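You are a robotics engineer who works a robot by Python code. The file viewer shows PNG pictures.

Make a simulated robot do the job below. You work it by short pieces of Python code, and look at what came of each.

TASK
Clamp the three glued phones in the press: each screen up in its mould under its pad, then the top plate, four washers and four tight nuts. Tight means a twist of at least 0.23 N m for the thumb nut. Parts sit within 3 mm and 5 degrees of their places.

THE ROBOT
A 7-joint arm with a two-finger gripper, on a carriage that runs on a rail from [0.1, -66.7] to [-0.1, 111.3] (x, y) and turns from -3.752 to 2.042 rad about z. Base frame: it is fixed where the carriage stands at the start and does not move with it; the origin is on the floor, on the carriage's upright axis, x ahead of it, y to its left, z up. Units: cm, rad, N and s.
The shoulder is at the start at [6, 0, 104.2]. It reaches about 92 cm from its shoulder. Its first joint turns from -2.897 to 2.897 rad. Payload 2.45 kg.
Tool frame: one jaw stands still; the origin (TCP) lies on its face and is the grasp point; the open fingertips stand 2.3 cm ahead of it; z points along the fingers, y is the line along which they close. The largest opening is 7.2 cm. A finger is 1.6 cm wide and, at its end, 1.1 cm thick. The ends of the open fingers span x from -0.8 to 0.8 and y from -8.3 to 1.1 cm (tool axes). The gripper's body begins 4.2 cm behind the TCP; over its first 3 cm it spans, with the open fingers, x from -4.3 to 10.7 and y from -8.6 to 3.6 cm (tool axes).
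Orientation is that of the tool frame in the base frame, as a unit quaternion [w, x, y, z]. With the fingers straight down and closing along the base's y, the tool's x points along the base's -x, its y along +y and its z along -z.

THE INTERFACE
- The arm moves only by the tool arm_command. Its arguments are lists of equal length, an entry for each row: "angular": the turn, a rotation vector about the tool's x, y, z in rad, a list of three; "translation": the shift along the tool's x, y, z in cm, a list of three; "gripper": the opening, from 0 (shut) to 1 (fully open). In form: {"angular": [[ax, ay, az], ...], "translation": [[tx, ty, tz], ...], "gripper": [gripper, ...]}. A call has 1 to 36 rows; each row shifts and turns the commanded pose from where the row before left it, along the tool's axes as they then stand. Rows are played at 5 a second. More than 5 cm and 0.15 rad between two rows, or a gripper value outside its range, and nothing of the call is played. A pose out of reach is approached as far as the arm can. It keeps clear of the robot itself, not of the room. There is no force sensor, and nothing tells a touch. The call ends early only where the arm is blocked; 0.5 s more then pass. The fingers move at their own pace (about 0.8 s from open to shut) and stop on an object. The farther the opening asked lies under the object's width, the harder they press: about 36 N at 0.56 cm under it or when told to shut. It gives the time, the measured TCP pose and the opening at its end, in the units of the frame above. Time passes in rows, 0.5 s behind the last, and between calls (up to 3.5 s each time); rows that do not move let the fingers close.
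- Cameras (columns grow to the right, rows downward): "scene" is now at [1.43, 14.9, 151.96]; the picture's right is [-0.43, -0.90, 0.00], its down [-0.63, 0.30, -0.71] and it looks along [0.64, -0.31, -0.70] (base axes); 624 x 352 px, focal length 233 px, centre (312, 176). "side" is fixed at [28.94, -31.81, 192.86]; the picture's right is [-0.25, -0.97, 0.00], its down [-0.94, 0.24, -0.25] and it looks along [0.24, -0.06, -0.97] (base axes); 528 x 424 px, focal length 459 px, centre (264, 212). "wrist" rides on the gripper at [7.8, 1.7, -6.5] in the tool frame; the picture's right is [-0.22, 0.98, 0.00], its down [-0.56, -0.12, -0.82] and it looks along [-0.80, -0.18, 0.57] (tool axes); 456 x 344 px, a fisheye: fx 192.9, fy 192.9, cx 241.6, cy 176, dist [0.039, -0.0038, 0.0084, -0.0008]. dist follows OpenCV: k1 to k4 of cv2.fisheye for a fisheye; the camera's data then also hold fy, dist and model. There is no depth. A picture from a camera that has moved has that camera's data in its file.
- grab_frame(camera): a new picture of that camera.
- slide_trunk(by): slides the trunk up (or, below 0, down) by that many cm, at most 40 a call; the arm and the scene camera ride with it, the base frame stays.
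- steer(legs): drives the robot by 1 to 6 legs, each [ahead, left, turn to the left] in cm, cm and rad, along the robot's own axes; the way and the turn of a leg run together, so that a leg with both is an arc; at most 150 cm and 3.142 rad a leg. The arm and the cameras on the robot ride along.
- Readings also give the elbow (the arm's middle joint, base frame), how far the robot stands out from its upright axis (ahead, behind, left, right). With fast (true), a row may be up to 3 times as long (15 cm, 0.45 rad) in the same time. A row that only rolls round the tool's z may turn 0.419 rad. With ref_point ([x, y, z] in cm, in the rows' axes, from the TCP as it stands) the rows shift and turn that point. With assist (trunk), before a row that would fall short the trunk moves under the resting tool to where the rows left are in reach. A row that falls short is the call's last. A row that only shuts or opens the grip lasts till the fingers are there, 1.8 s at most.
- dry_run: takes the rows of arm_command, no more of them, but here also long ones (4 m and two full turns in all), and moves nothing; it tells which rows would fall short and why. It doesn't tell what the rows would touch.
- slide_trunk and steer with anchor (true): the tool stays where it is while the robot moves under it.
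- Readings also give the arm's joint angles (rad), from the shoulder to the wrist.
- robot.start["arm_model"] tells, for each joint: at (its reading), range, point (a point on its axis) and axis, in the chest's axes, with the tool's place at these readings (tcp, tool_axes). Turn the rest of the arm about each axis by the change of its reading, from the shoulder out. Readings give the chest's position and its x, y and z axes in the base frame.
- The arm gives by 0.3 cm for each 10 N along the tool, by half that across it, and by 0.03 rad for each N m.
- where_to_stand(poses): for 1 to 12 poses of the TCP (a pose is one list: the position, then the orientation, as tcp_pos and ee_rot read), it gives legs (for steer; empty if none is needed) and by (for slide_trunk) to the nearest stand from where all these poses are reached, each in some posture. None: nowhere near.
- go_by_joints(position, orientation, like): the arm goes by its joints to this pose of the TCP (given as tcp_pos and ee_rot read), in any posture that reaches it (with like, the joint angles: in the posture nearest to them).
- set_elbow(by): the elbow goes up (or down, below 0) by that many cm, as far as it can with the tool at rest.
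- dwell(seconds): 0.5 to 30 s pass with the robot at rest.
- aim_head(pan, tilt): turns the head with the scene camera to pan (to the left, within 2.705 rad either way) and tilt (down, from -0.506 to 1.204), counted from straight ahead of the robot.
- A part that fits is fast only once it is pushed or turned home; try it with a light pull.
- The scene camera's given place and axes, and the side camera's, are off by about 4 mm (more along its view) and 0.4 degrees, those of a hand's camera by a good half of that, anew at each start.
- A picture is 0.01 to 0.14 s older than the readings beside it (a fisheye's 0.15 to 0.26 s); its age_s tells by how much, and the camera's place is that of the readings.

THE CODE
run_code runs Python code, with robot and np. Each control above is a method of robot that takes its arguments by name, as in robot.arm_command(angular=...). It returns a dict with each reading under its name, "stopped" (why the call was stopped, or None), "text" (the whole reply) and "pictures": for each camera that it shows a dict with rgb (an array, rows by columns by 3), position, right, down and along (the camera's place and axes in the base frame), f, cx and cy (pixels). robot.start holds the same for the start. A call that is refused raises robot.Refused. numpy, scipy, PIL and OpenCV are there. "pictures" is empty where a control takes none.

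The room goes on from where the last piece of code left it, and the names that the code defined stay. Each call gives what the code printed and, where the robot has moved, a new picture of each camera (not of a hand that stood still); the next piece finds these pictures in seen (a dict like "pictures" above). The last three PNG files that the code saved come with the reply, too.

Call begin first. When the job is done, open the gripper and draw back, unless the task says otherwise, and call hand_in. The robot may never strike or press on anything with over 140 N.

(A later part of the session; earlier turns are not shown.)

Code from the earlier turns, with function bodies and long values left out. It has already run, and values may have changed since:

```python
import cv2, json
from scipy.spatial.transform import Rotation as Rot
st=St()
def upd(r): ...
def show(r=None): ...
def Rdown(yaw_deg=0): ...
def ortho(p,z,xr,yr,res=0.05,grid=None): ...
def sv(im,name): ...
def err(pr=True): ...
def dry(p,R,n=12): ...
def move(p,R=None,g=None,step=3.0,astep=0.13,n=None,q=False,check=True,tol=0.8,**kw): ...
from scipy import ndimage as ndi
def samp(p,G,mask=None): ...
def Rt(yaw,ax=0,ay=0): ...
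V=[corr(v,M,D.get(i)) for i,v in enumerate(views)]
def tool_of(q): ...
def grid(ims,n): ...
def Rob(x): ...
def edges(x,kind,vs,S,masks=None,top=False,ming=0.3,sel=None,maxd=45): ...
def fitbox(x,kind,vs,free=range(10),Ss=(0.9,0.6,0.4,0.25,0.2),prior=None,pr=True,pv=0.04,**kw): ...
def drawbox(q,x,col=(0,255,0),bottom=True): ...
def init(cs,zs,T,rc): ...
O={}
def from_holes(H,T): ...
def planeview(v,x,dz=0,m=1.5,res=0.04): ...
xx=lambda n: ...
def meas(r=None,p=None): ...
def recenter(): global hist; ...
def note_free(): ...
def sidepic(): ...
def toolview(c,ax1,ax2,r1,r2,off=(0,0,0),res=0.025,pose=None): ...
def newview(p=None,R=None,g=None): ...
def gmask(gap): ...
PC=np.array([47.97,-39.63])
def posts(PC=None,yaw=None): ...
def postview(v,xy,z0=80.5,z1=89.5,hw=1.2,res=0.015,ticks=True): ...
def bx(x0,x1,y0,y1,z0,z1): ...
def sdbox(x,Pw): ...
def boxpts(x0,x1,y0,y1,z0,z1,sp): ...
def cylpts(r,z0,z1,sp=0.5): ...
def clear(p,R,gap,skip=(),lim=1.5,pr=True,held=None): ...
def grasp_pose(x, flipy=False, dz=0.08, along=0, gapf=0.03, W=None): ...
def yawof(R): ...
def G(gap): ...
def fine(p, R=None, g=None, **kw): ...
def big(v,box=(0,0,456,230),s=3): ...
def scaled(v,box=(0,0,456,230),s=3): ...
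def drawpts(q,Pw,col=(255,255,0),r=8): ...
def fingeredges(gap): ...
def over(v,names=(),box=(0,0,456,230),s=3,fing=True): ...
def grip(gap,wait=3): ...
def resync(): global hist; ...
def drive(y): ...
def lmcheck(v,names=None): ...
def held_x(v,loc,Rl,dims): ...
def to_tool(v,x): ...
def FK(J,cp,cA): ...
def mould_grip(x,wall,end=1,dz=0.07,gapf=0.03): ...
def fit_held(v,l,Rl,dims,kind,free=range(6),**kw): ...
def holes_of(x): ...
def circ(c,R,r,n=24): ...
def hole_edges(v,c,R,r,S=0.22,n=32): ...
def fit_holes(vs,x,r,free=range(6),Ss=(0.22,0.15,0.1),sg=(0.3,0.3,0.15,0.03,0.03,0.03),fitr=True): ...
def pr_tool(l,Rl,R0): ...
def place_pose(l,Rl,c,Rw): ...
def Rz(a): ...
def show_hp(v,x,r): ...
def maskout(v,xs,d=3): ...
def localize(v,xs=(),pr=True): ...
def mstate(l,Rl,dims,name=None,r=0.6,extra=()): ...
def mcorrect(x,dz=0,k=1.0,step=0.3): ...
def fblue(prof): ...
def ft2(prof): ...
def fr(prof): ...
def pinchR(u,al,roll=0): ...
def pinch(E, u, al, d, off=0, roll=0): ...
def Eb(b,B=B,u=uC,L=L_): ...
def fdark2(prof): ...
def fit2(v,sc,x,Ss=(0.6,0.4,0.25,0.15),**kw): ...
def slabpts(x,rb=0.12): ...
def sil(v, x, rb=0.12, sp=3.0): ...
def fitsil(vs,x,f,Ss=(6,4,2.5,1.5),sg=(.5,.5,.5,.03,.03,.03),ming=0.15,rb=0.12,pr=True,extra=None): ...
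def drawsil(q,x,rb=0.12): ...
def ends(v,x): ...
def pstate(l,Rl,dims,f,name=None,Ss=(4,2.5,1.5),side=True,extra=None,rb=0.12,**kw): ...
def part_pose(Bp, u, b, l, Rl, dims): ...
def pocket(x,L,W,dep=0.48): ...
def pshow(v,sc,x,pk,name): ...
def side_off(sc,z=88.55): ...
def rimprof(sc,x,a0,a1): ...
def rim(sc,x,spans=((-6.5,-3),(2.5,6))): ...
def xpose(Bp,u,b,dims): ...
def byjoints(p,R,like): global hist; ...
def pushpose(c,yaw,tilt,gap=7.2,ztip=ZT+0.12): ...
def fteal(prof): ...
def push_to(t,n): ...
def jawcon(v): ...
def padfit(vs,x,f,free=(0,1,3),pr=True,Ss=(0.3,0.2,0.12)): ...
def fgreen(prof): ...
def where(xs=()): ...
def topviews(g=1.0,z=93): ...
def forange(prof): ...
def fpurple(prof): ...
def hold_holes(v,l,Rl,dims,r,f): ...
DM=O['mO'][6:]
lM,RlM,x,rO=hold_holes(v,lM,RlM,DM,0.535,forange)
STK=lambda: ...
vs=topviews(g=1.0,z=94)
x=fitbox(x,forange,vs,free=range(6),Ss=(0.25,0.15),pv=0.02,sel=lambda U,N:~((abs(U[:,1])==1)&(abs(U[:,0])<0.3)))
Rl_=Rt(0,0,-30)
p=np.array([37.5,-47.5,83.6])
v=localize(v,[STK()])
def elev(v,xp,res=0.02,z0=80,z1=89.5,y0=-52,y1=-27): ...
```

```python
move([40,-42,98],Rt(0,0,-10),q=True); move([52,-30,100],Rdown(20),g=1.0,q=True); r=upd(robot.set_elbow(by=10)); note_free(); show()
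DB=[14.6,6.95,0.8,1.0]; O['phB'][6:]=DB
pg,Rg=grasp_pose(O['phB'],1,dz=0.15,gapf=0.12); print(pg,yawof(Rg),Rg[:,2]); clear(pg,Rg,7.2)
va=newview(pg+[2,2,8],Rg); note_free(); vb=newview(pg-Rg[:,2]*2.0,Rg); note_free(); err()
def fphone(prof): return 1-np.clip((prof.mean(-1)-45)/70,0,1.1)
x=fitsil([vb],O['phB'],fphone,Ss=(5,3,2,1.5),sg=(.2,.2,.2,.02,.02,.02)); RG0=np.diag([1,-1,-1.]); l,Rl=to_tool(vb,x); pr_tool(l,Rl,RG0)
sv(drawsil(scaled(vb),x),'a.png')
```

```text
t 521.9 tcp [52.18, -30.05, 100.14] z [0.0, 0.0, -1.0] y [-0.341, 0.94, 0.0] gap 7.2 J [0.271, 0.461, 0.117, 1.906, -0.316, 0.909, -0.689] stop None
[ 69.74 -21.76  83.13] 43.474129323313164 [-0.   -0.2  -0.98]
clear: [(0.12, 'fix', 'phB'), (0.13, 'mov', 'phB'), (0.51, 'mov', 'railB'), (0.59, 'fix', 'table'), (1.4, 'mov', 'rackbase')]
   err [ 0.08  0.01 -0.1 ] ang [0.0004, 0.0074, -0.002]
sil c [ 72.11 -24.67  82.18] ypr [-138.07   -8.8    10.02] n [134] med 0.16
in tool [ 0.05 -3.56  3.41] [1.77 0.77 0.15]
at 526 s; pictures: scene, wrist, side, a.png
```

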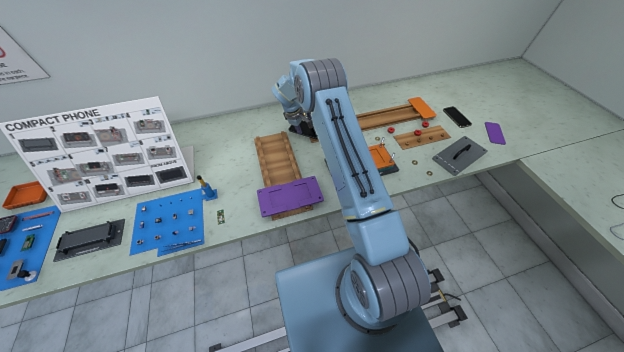

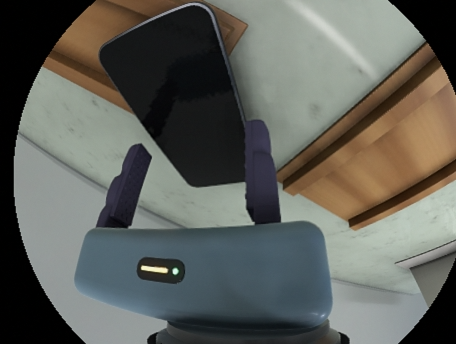

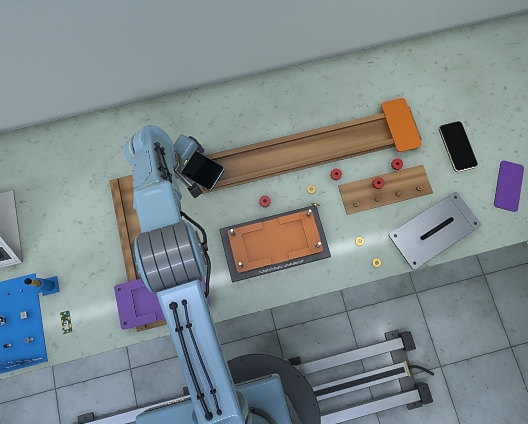

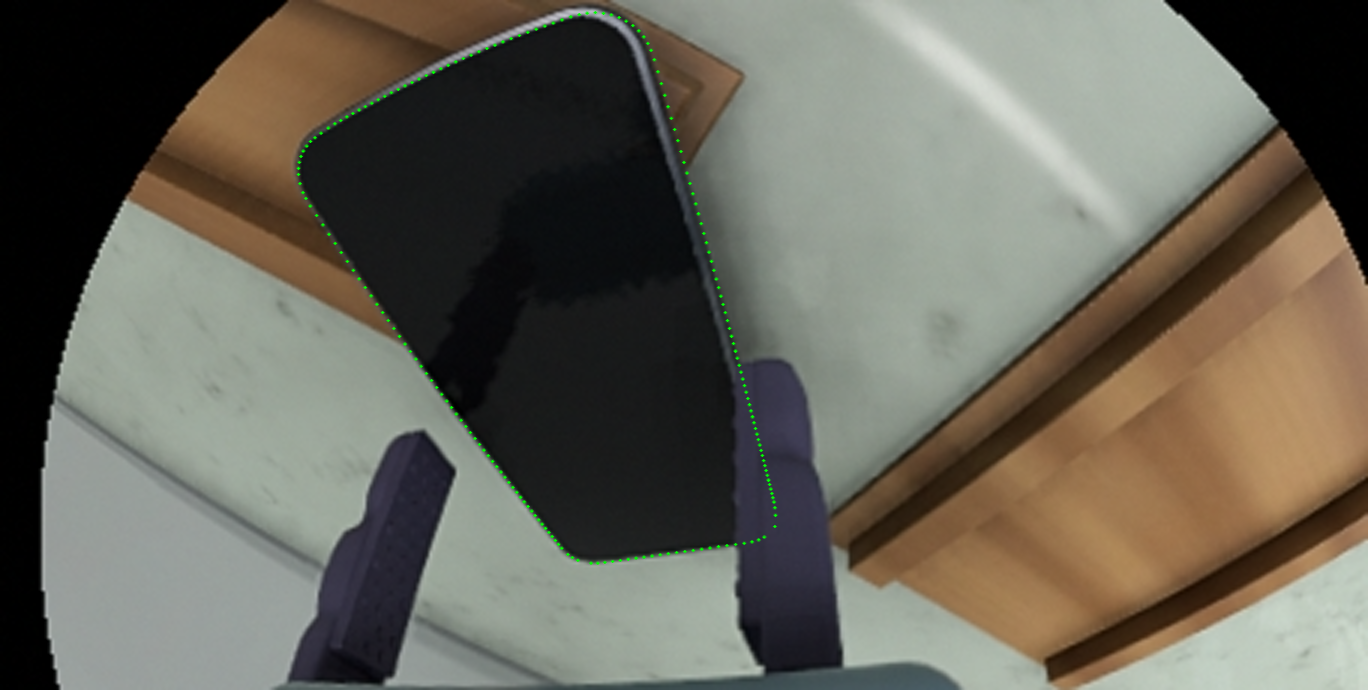

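```python
def edge_y(v,zt,xs,y0,sgn=1,f=lambda im:im.mean(-1),S=0.5):
    # y (tool) of the dark-to-light edge on the plane z=zt, at several x
    p,R=tool_of(v); out=[]
    for x_ in xs:
        ys=y0+sgn*np.arange(-S,S,0.01); A,Bb=np.meshgrid(np.linspace(x_-.4,x_+.4,9),ys,indexing='ij')
        pr=f(samp(v,p+A[...,None]*R[:,0]+Bb[...,None]*R[:,1]+zt*R[:,2]).astype(float)).mean(0); g=ndi.gaussian_filter1d(pr,3,order=1)
        k=np.where(g>0.6*g.max())[0][-1]; k=max(0,k-12)+g[max(0,k-12):k+1].argmax(); out.append(ys[k])
    return np.array(out)
def jawgap(v,xw):
    l,Rl=to_tool(v,xw); zc=l[2]; xs=np.array([1.5,2.5,3.5])
    e=edge_y(v,zc+0.68,xs,-0.1); m=edge_y(v,zc+0.1,[-4,-3,-2,-1,0],-7.05,-1)
    print('   top z',round(zc,2),'fixed side',e.round(2),'moving side',m.round(2)); return e,m
xB=fitsil([va,vb]+[V[i] for i in (4,5,8,10)],O['phB'],fblue,Ss=(3,2,1.5),sg=(.1,.1,.1,.01,.01,.01))
jawgap(vb,xB); jawgap(vb,O['phB'])
sv(toolview(vb,0,1,(-8,8),(-8,1.5),off=(0,0,to_tool(vb,xB)[0][2]+0.4),res=0.0125,pose=tool_of(vb)),'a.png')
```

```text
sil c [ 72.09 -24.64  82.19] ypr [-137.92   -8.37   10.01] n [73, 129, 65, 56, 79, 46] med 0.31
   top z 3.4 fixed side [-0.09 -0.09 -0.37] moving side [-7.1  -7.09 -7.1  -7.11 -7.11]
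   top z 3.55 fixed side [-0.11 -0.11 -0.39] moving side [-7.24 -7.22 -7.23 -7.24 -7.24]
at 526 s; pictures: a.png
```

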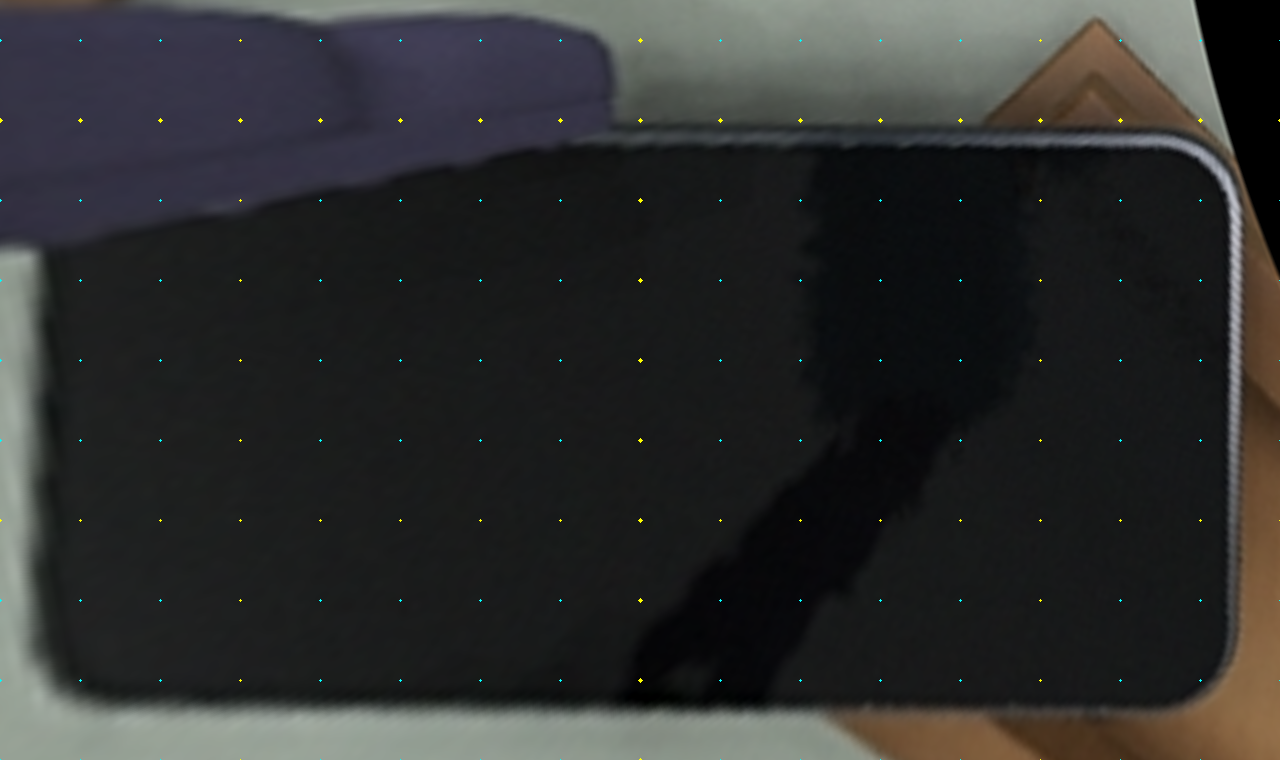

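```python
xB=(xB+O['phB'])/2; xB[2]=82.12
move(st.cp+st.cR[:,2]*0.85,n=4,q=True); v=newview(); e,m=jawgap(v,xB); err()
for k in range(3):
    d=np.median(e[:2])+0.085
    if abs(d)<0.04: break
    move(st.cp+st.cR[:,1]*d*0.7,n=1,q=True); v=newview(); e,m=jawgap(v,xB)
sv(over(v,[]),'a.png')
```

```text
top z 2.58 fixed side [-0.12 -0.39 -0.4 ] moving side [-7.19 -7.2  -7.21 -7.22 -7.22]
   err [ 0.08 -0.04 -0.01] ang [0.0004, 0.0074, -0.002]
   top z 2.63 fixed side [-0.04 -0.04 -0.31] moving side [-7.15 -7.15 -7.16 -7.17 -7.18]
   top z 2.64 fixed side [-0.3  -0.05 -0.32] moving side [-7.15 -7.16 -7.17 -7.18 -7.19]
   top z 2.67 fixed side [-0.22  0.03 -0.24] moving side [-7.1  -7.11 -7.12 -7.13 -7.14]
at 530 s; pictures: scene, wrist, side, a.png
```

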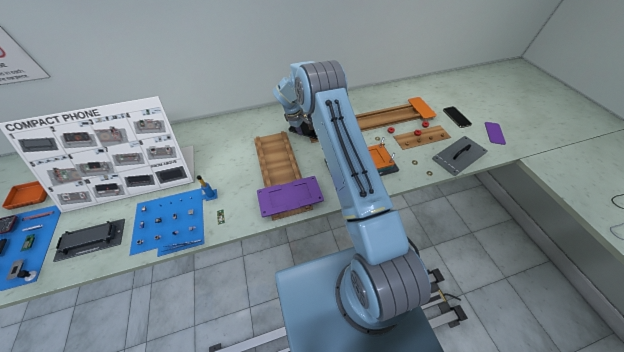

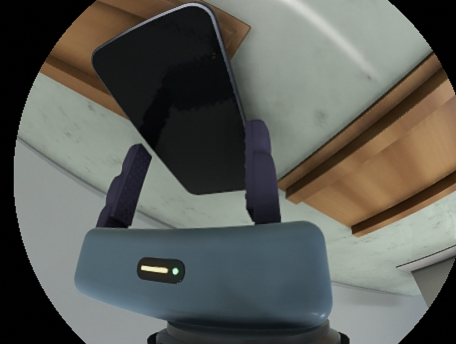

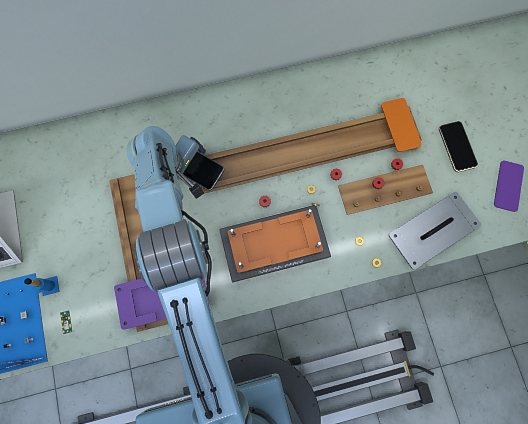

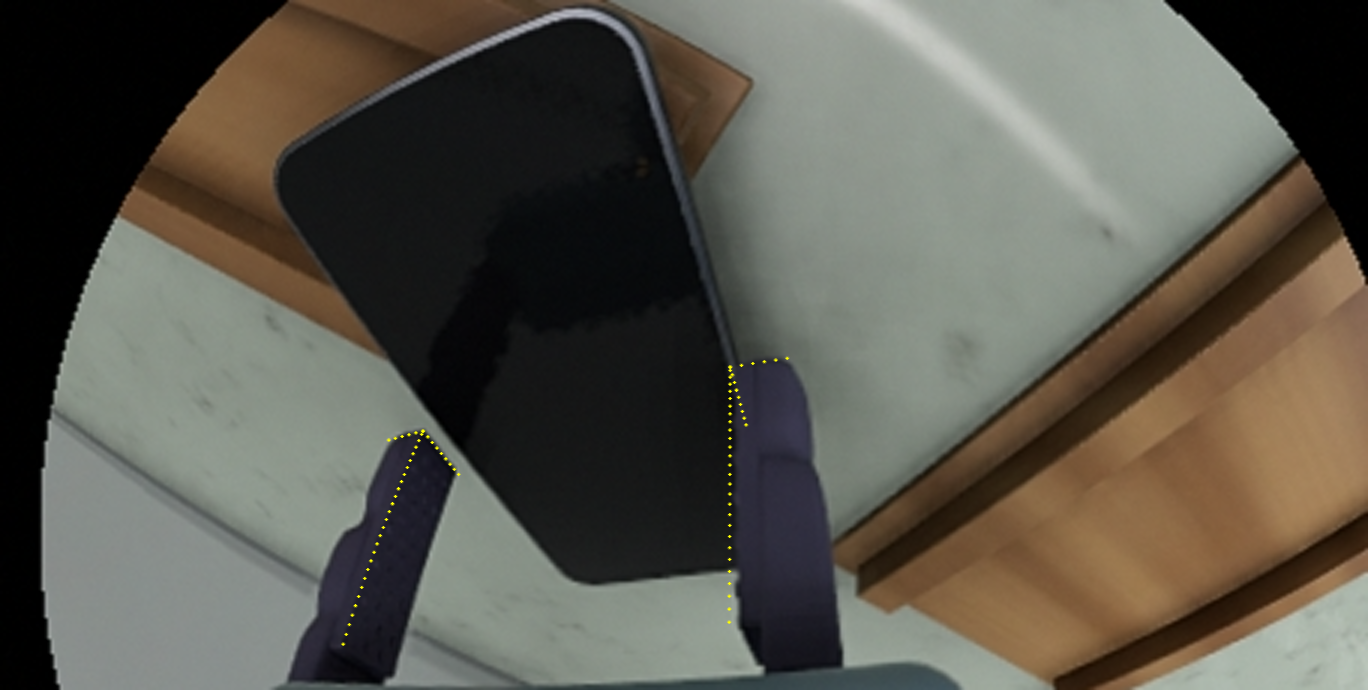

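```python
def inner(v,xw):
    zc=to_tool(v,xw)[0][2]; e=edge_y(v,zc+0.68,[3.5,4.5],-0.35,S=0.22,f=lambda im:np.minimum(im[...,2],70)); print('   top z',round(zc,2),'screen edge',e.round(2)); return e[0]
for k in range(4):
    d=inner(v,xB)+0.355
    if abs(d)<0.035: break
    move(st.cp+st.cR[:,1]*d*0.7,n=1,q=True); v=newview()
move(st.cp+st.cR[:,2]*0.5,n=4,q=True); v=newview(); d=inner(v,xB)+0.355; err(); jawgap(v,xB)
sv(over(v,[]),'a.png')
```

```text
top z 2.67 screen edge [-0.24 -0.25]
   top z 2.68 screen edge [-0.33 -0.35]
   top z 2.17 screen edge [-0.29 -0.31]
   err [-0.04 -0.08  0.09] ang [0.0012, 0.0053, -0.0044]
   top z 2.17 fixed side [-0.02 -0.02 -0.29] moving side [-7.12 -7.12 -7.14 -7.14 -7.15]
at 533 s; pictures: scene, wrist, side, a.png
```

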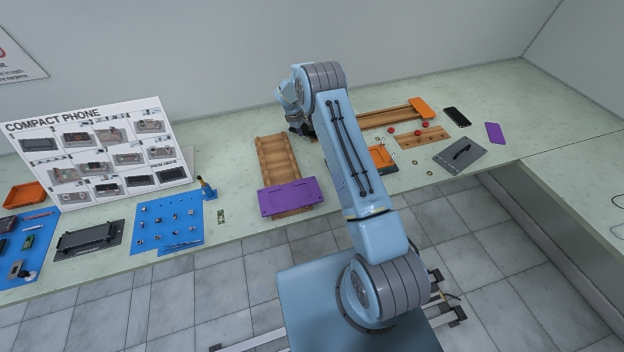

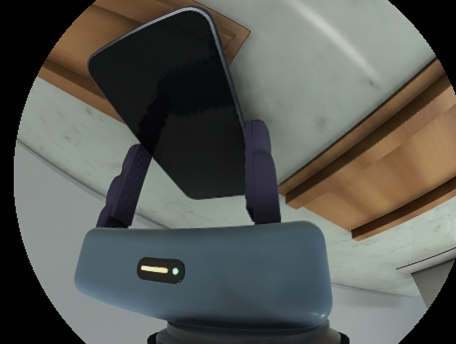

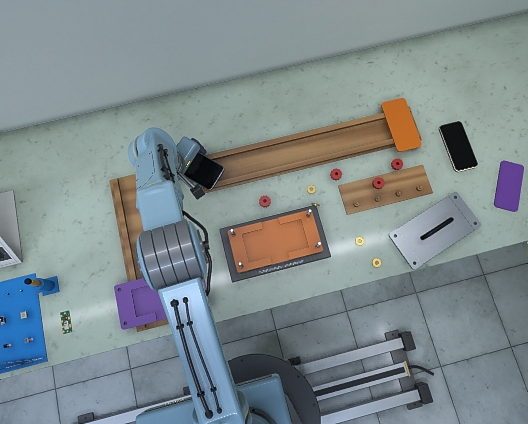

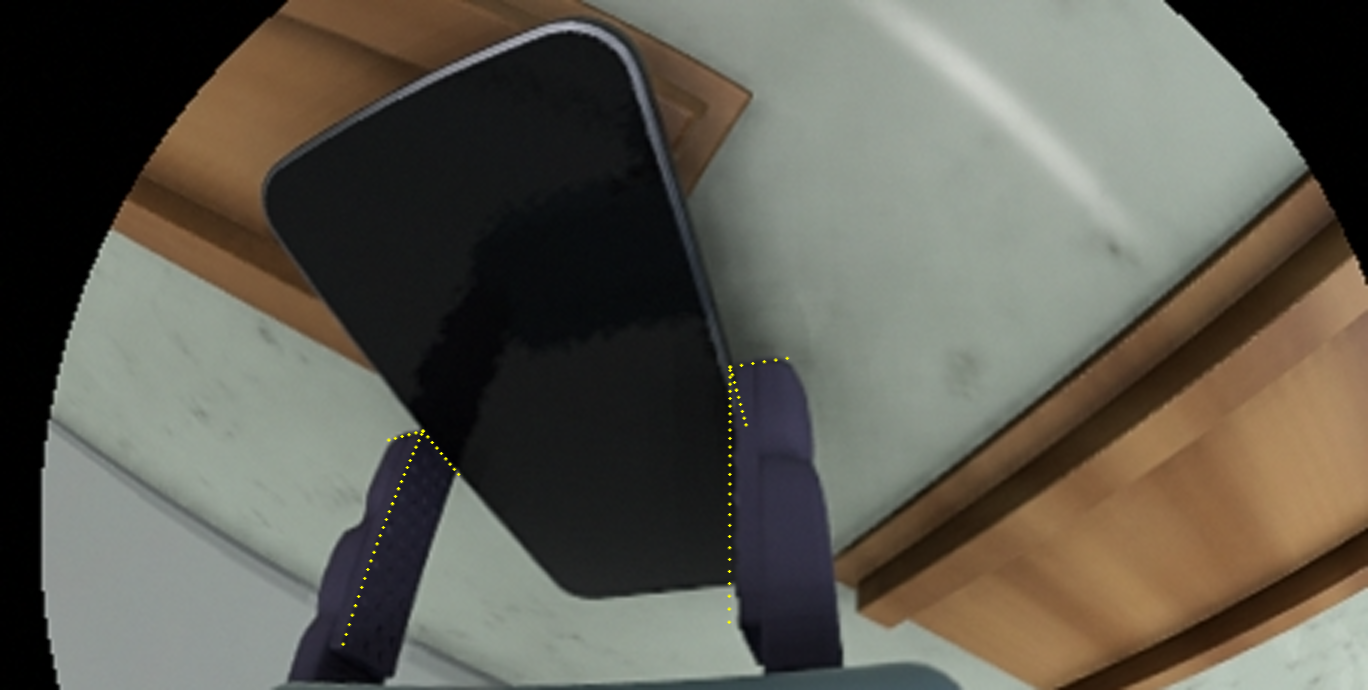

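```python
move(st.cp+st.cR[:,2]*0.55+st.cR[:,1]*0.02,n=5,q=True); v=newview(); inner(v,xB); err(); jawgap(v,xB)
sv(over(v,[xB]),'a.png')
```

```text
top z 1.57 screen edge [-0.34 -0.35]
   err [ 0.09  0.04 -0.12] ang [0.0012, 0.0053, -0.0044]
   top z 1.57 fixed side [-0.33 -0.33 -0.34] moving side [-7.15 -7.16 -7.15 -7.14 -7.13]
at 535 s; pictures: scene, wrist, side, a.png
```

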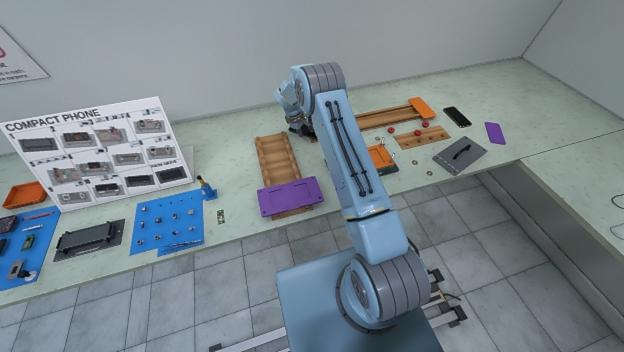

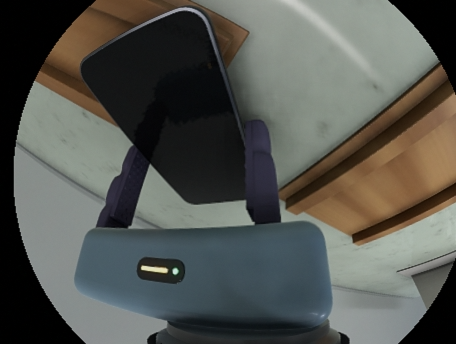

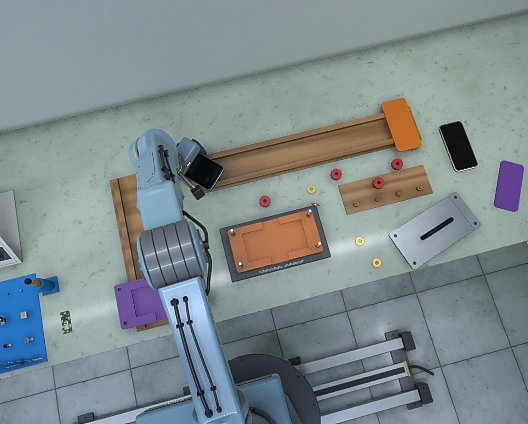

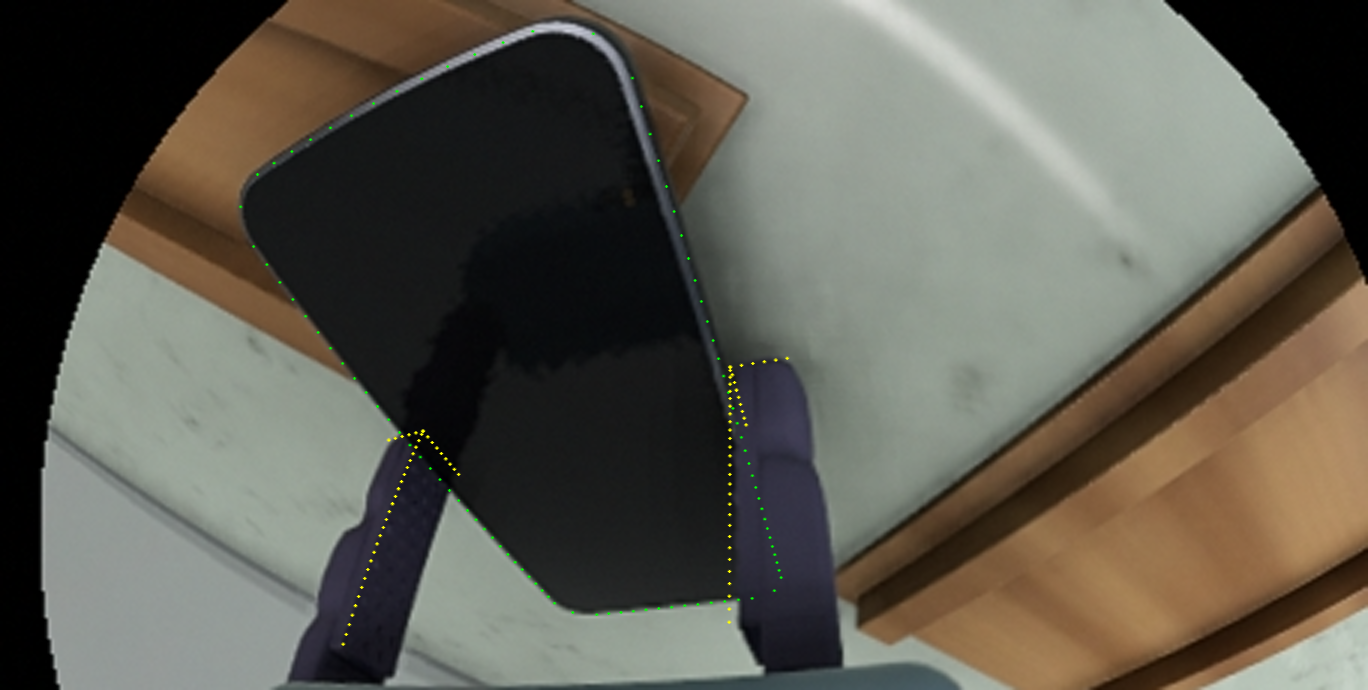

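```python
print(grip(6.4,4)); v=newview(); lB,RlB=to_tool(v,xB)
move(st.cp-st.cR[:,2]*1.5,n=4,q=True); move(st.cp+[-2,0,9],Rdown(60),step=2,q=True); note_free()
move([58,-22,96],Rdown(90),q=True); note_free()
v=newview([58,-14,96],Rdown(90)); print(v['gap'])
move([80,-12,90],Rdown(90),q=True) if False else None
x=fitsil([v],held_x(v,[lB[0],-3.47,1.57],RG0,DB),fblue,Ss=(5,3,2,1.5),sg=(.2,.1,.15,.02,.03,.01)); l,Rl=to_tool(v,x); pr_tool(l,Rl,RG0)
sv(drawsil(scaled(v),x),'a.png')
```

```text
7.04
7.04
sil c [ 61.67 -14.15  94.44] ypr [-89.81   0.78  -1.29] n [133] med 0.12
in tool [ 0.19 -3.64  1.58] [-1.24 -0.61 -0.36]
at 542 s; pictures: scene, wrist, side, a.png
```

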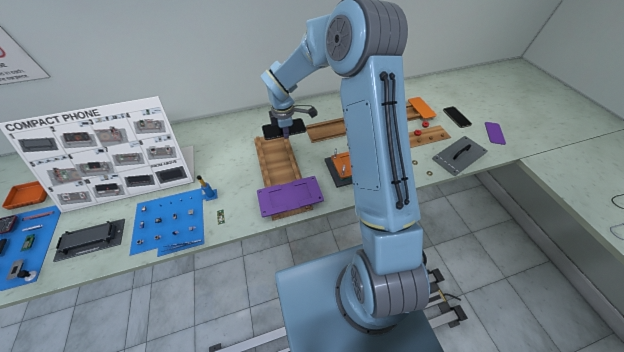

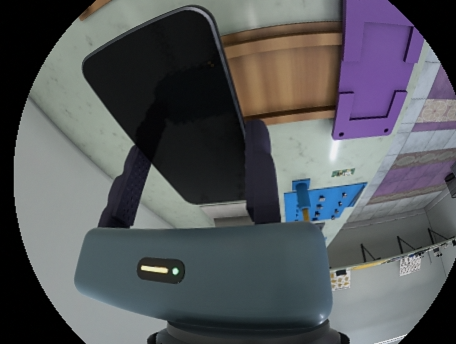

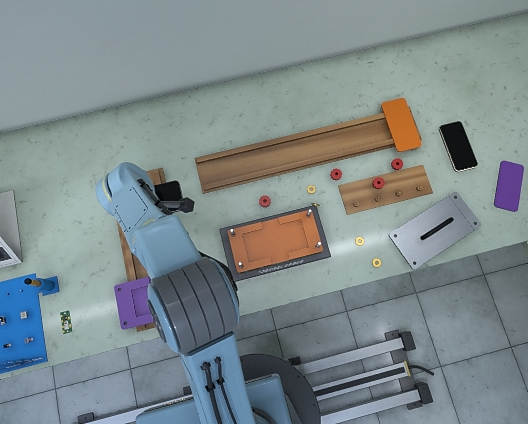

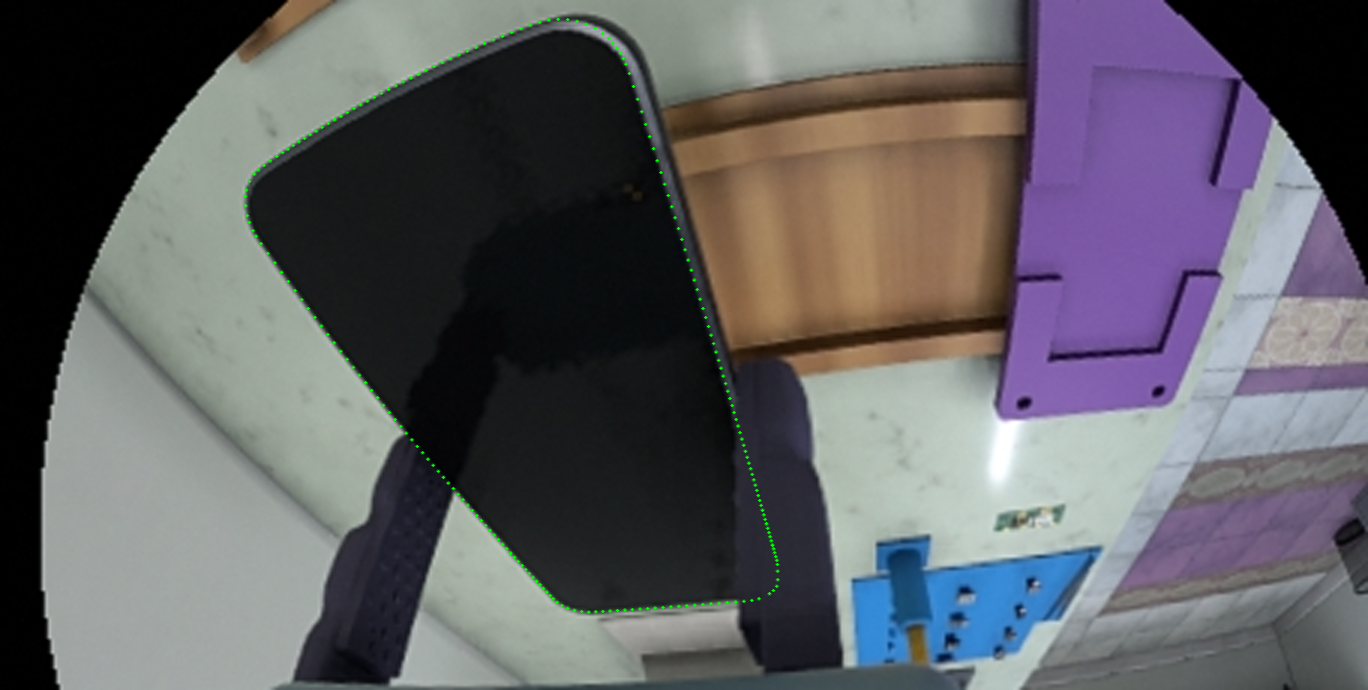

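```python
DB=[14.65,7.02,0.8,1.0]
v=newview([79,-18,88],Rdown(90)) if dry([79,-18,88],Rdown(90)).startswith('every') else newview([76,-18,90],Rdown(90))
def fout(prof): return 1-np.clip((prof[...,1]-85)/60,0,1.1)
x=fitsil([v],held_x(v,[0.19,-3.47,1.57],RG0,DB),fout,Ss=(4,3,2,1.5),sg=(.2,.2,.15,.02,.03,.02)); lB,RlB=to_tool(v,x); pr_tool(lB,RlB,RG0)
sv(drawsil(scaled(v),x),'a.png')
```

```text
sil c [ 82.11 -18.12  86.54] ypr [-90.32   0.31   1.2 ] n [138] med 0.12
in tool [ 0.18 -3.42  1.51] [ 1.29 -0.02  0.17]
at 545 s; pictures: scene, wrist, side, a.png
```

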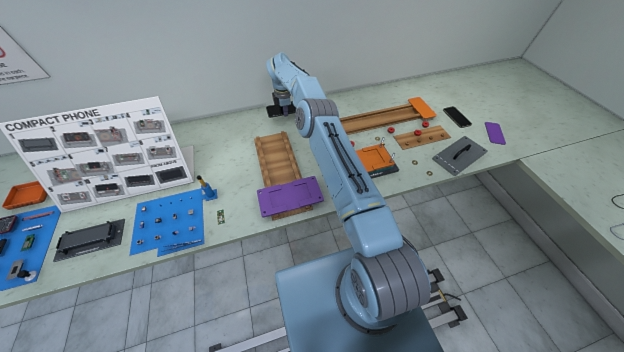

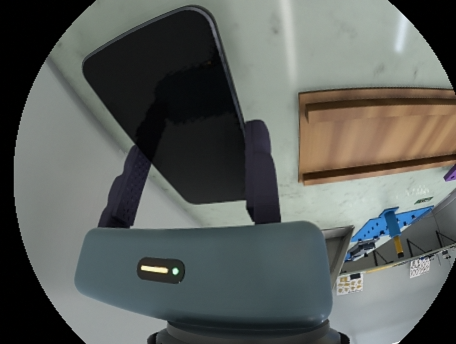

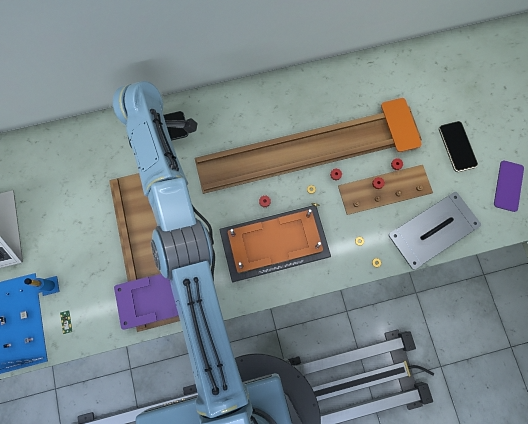

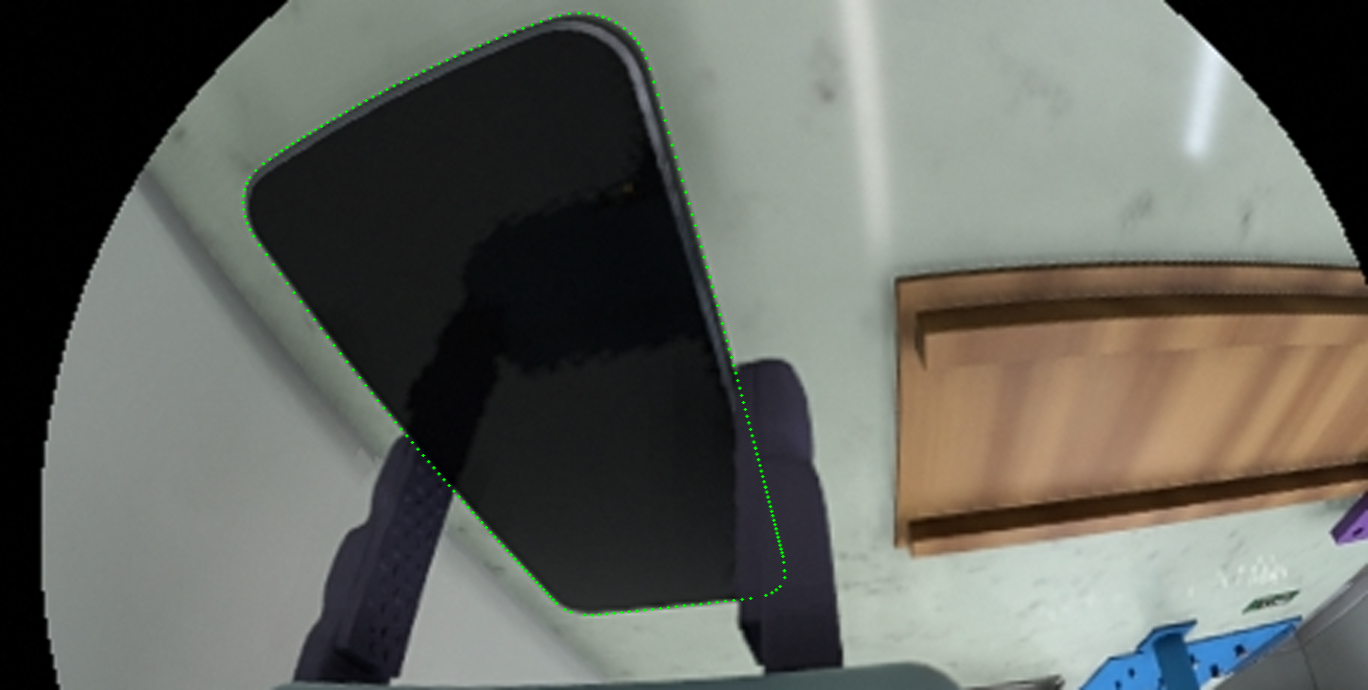

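```python
def pstate2(l,Rl,dims,tgt,name=None,pk=None):
    v=newview(); v=localize(v,[held_x(v,l,Rl,dims),STK()],pr=False); x=held_x(v,l,Rl,dims)
    print('   held-target',(x[:3]-tgt).round(2),'ypr',np.degrees(x[3:6]).round(2),'zerr',round(tool_of(v)[0][2]-st.cp[2],2))
    if name:
        q=scaled(v); q['rgb']=drawbox(q,x,bottom=False); q['rgb']=drawbox(q,O['base'],(0,255,255),False)
        if pk is not None: q['rgb']=drawbox(q,pk,(255,255,0),False)
        sv(q['rgb'],name)
    return v,x
def pcorrect(x,tgt,Rw,dz=0,k=0.7,step=0.25):
    Gm=Rot.from_rotvec(k*Rot.from_matrix(Rw@Rob(x).T).as_rotvec()).as_matrix(); c=x[:3]; t=np.r_[k*(np.array(tgt)[:2]-c[:2]),dz]
    move(Gm@(st.cp-c)+c+t,Gm@st.cR,step=step,q=True)
def settle(l,Rl,dims,tgt,Rw,tol=0.04,name=None,pk=None,n=5):
    for k in range(n):
        v,x=pstate2(l,Rl,dims,tgt,name,pk)
        if np.abs(x[:2]-tgt[:2]).max()<tol and abs(Rot.from_matrix(Rw@Rob(x).T).as_rotvec()[2])<0.003 or k==n-1: break
        pcorrect(x,tgt,Rw,k=0.6)
    return v,x
O.pop('phB',None)
RWp=Rz(-np.pi/2); tB=np.array([47.97,-39.62,83.08+0.8]); PKO=np.r_[tB[:2],83.58,np.pi/2,0,0,14.88,7.2,0.5,0.02]
p,R=place_pose(lB,RlB,tB,RWp); print(p,yawof(R)); clear(p,R,7.2,skip=('mO',))
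move([70,-22,97],Rdown(90),q=True); move(p+[0,0,12],R); note_free(); move(p+[0,0,3],R,step=1.5,q=True); note_free(); move(p+[0,0,0.85],R,step=0.6,q=True)
v,x=settle(lB,RlB,DB,tB,RWp,name='a.png',pk=PKO)
```

```text
[ 44.59 -39.45  85.46] 90.17117839184601
clear: [(0.16, 'mov', 'padT'), (0.27, 'fix', 'padT'), (0.51, 'mov', 'phC'), (0.67, 'fix', 'phC'), (0.94, 'mov', 'mT'), (1.12, 'fix', 'mT')]
t 548.9 tcp [44.48, -39.49, 97.57] z [-0.018, -0.001, -1.0] y [-1.0, 0.0, 0.018] gap 7.04 J [0.784, 0.459, 0.443, 2.082, -0.524, 0.792, -1.895] stop None
   err [-0.11 -0.04  0.11] ang [-0.001, -0.0041, -0.003]
   held-target [-0.01 -0.05  0.78] ypr [-89.69   0.13  -0.04] zerr -0.06
   held-target [-0.02 -0.01  0.75] ypr [-90.13   0.22  -0.13] zerr -0.09
at 554 s; pictures: scene, wrist, side, a.png
```

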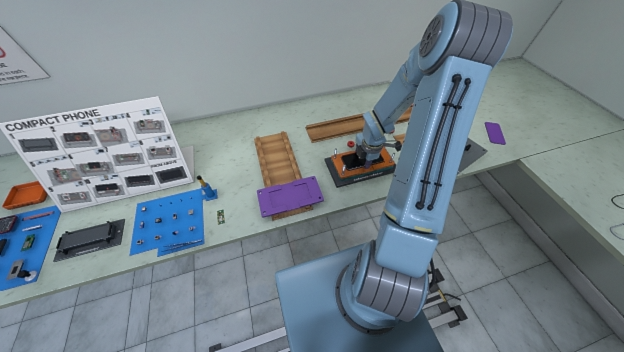

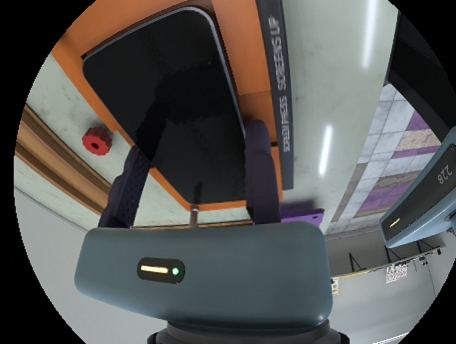

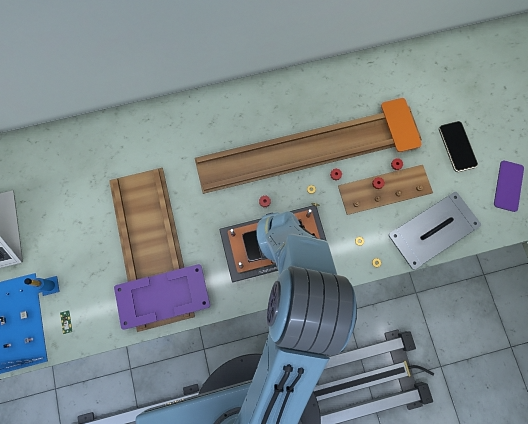

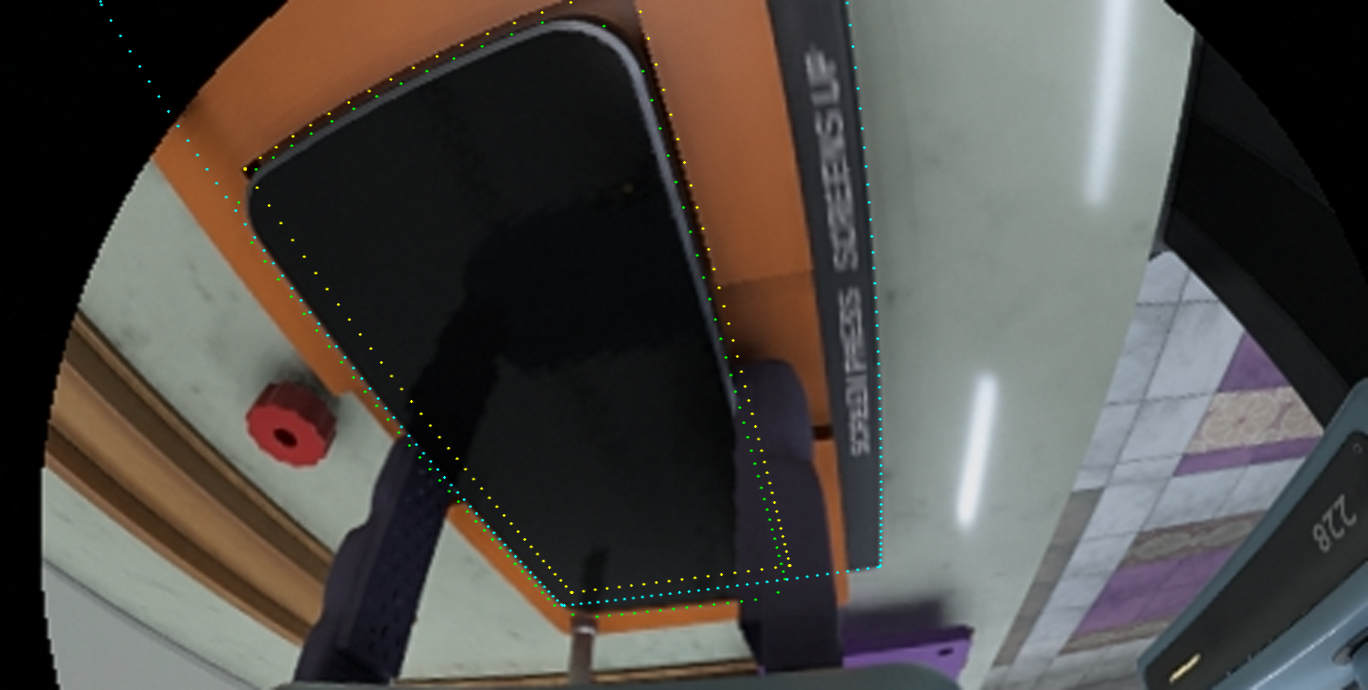

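```python
ref=v['rgb'].astype(float)
move(st.cp+[0,0,-0.4],n=4,q=True); v,x=pstate2(lB,RlB,DB,tB,'b.png',PKO)
pcorrect(x,tB,RWp,dz=-(x[2]-tB[2])+0.06,k=0.4,step=0.1); v,x=pstate2(lB,RlB,DB,tB,'a.png',PKO); err()
```

```text
held-target [0.   0.04 0.59] ypr [-90.17   0.6    0.36] zerr 0.12
   held-target [ 0.03 -0.06  0.45] ypr [-90.23   0.17   1.  ] zerr 0.47
   err [ 0.05 -0.13  0.46] ang [0.0073, -0.0175, -0.0038]
at 557 s; pictures: scene, wrist, side, b.png, a.png
```

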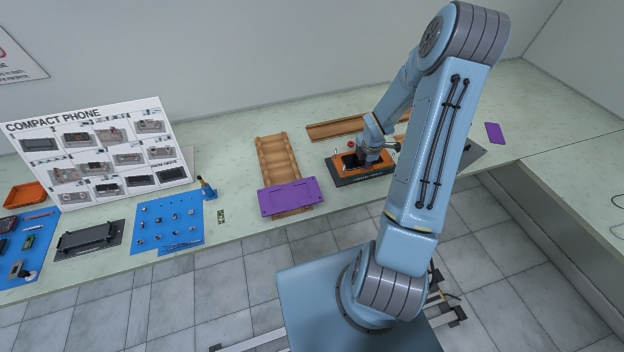

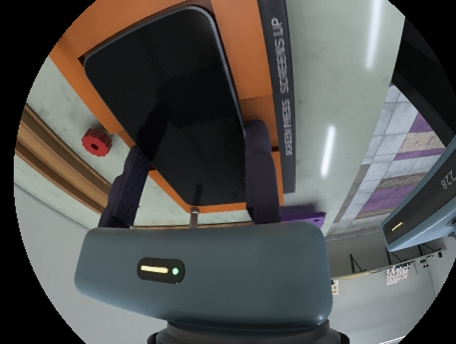

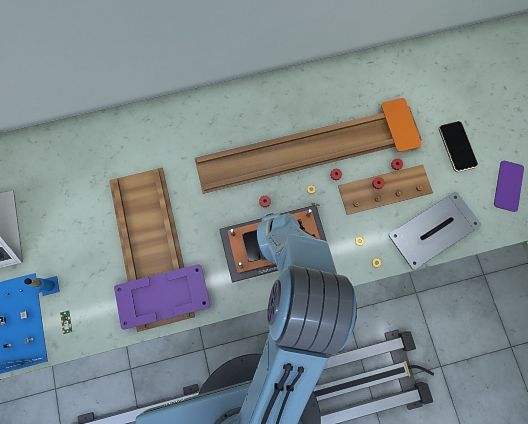

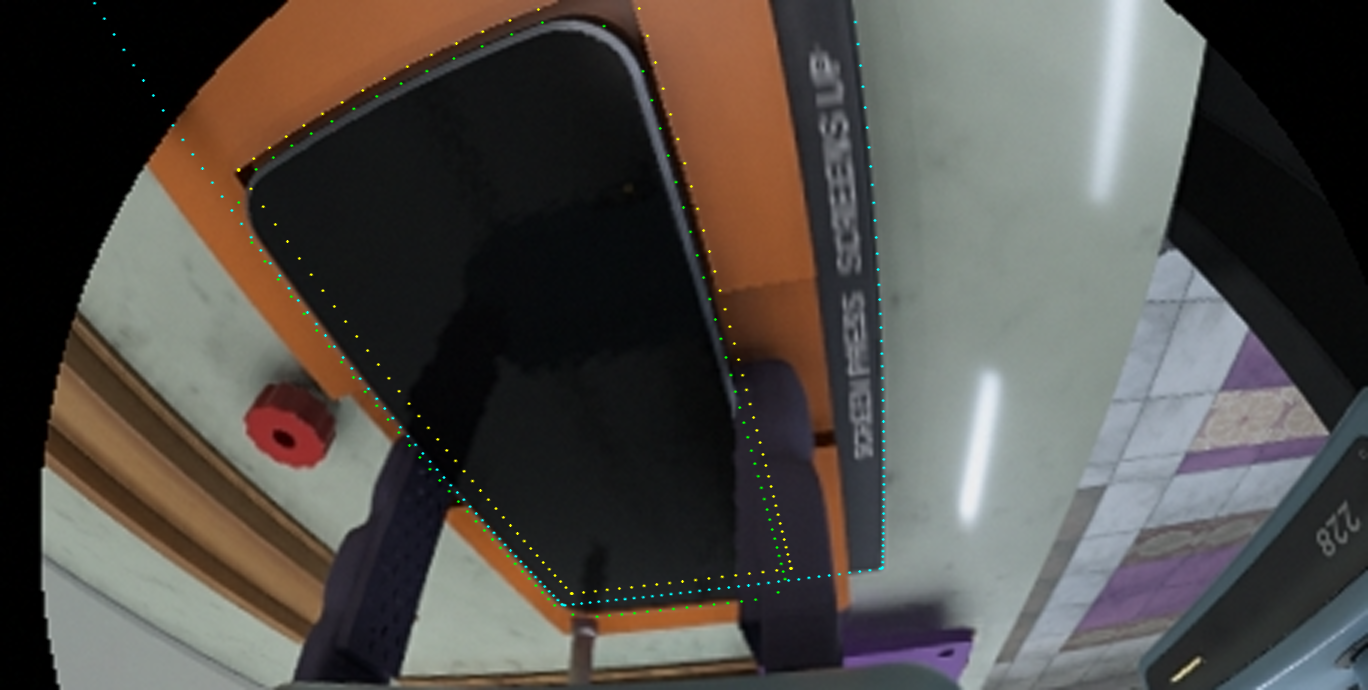

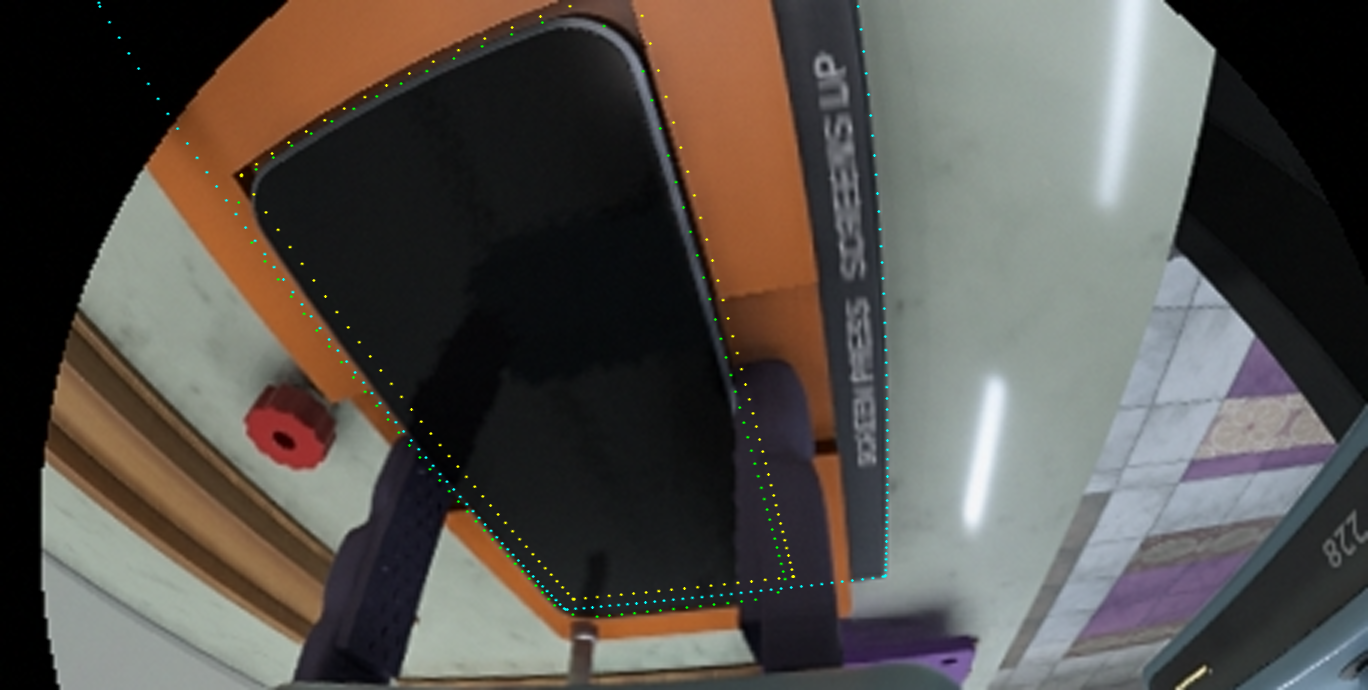

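```python
import inspect
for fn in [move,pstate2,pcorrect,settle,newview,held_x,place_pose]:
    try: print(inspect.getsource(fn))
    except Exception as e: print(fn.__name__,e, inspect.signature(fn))
print(st.p,st.cp,st.grip,lB,RlB,DB,tB)
```

```text
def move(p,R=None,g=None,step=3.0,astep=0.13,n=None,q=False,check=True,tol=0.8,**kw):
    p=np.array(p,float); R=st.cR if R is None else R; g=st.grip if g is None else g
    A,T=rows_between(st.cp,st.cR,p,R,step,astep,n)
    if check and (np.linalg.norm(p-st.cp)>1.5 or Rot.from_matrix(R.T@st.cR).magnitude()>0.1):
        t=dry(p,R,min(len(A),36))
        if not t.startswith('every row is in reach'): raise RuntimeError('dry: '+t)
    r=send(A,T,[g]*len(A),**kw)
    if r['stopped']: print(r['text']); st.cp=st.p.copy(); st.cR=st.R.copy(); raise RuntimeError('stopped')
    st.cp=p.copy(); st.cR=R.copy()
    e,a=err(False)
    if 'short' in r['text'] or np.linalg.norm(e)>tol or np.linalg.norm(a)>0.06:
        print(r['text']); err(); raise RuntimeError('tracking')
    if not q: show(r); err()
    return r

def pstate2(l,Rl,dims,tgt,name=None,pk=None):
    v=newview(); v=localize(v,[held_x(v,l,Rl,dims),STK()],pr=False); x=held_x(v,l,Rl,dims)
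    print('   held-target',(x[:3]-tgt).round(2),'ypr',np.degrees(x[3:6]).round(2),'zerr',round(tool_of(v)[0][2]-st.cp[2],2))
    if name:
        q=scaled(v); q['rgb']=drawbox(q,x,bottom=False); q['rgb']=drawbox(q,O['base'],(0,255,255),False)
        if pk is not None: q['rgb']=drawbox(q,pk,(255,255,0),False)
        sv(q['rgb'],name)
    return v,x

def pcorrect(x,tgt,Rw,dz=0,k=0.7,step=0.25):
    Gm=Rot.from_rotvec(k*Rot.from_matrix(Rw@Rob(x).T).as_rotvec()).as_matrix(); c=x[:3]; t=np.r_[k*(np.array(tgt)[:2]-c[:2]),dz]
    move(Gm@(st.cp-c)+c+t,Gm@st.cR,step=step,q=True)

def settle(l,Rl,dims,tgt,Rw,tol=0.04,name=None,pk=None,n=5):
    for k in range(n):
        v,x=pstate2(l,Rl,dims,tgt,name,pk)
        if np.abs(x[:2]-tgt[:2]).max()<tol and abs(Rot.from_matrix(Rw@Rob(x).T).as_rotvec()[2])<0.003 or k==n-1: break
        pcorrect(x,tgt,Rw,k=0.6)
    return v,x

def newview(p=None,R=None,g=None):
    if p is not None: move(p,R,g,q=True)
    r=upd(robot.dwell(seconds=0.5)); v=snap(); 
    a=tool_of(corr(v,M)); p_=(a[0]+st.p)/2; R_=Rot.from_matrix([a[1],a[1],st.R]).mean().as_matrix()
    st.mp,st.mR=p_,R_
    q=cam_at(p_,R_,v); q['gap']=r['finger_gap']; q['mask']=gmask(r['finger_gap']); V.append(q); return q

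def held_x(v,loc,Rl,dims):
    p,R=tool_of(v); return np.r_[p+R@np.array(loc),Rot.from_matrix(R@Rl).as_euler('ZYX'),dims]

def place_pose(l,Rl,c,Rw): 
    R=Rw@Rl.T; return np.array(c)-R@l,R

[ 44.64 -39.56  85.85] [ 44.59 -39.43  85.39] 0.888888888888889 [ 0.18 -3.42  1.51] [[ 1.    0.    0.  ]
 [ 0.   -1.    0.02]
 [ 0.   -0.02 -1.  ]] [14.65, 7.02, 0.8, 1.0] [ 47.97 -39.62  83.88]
at 557 s; pictures: none, as the robot has not moved
```

```python
move(st.cp+[0,0,0.9],step=0.3)
v,x=pstate2(lB,RlB,DB,tB,'a',PKO)
sv(scaled(v)['rgb'],'b')
print(x)
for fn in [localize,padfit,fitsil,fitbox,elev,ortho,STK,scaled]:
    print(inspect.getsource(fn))
```

```text
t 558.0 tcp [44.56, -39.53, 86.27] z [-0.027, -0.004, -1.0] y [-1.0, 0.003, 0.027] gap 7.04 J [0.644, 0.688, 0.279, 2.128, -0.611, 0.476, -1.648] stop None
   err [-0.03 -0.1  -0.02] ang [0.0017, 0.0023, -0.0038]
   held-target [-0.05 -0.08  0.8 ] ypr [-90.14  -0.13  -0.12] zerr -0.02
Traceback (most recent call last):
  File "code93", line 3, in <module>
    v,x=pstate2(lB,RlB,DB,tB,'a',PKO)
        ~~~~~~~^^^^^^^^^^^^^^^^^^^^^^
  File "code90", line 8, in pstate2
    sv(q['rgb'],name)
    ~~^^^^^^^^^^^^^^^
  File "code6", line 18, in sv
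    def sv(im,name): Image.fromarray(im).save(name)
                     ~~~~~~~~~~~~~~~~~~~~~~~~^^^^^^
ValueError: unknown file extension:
at 559 s; pictures: scene, wrist, side
```

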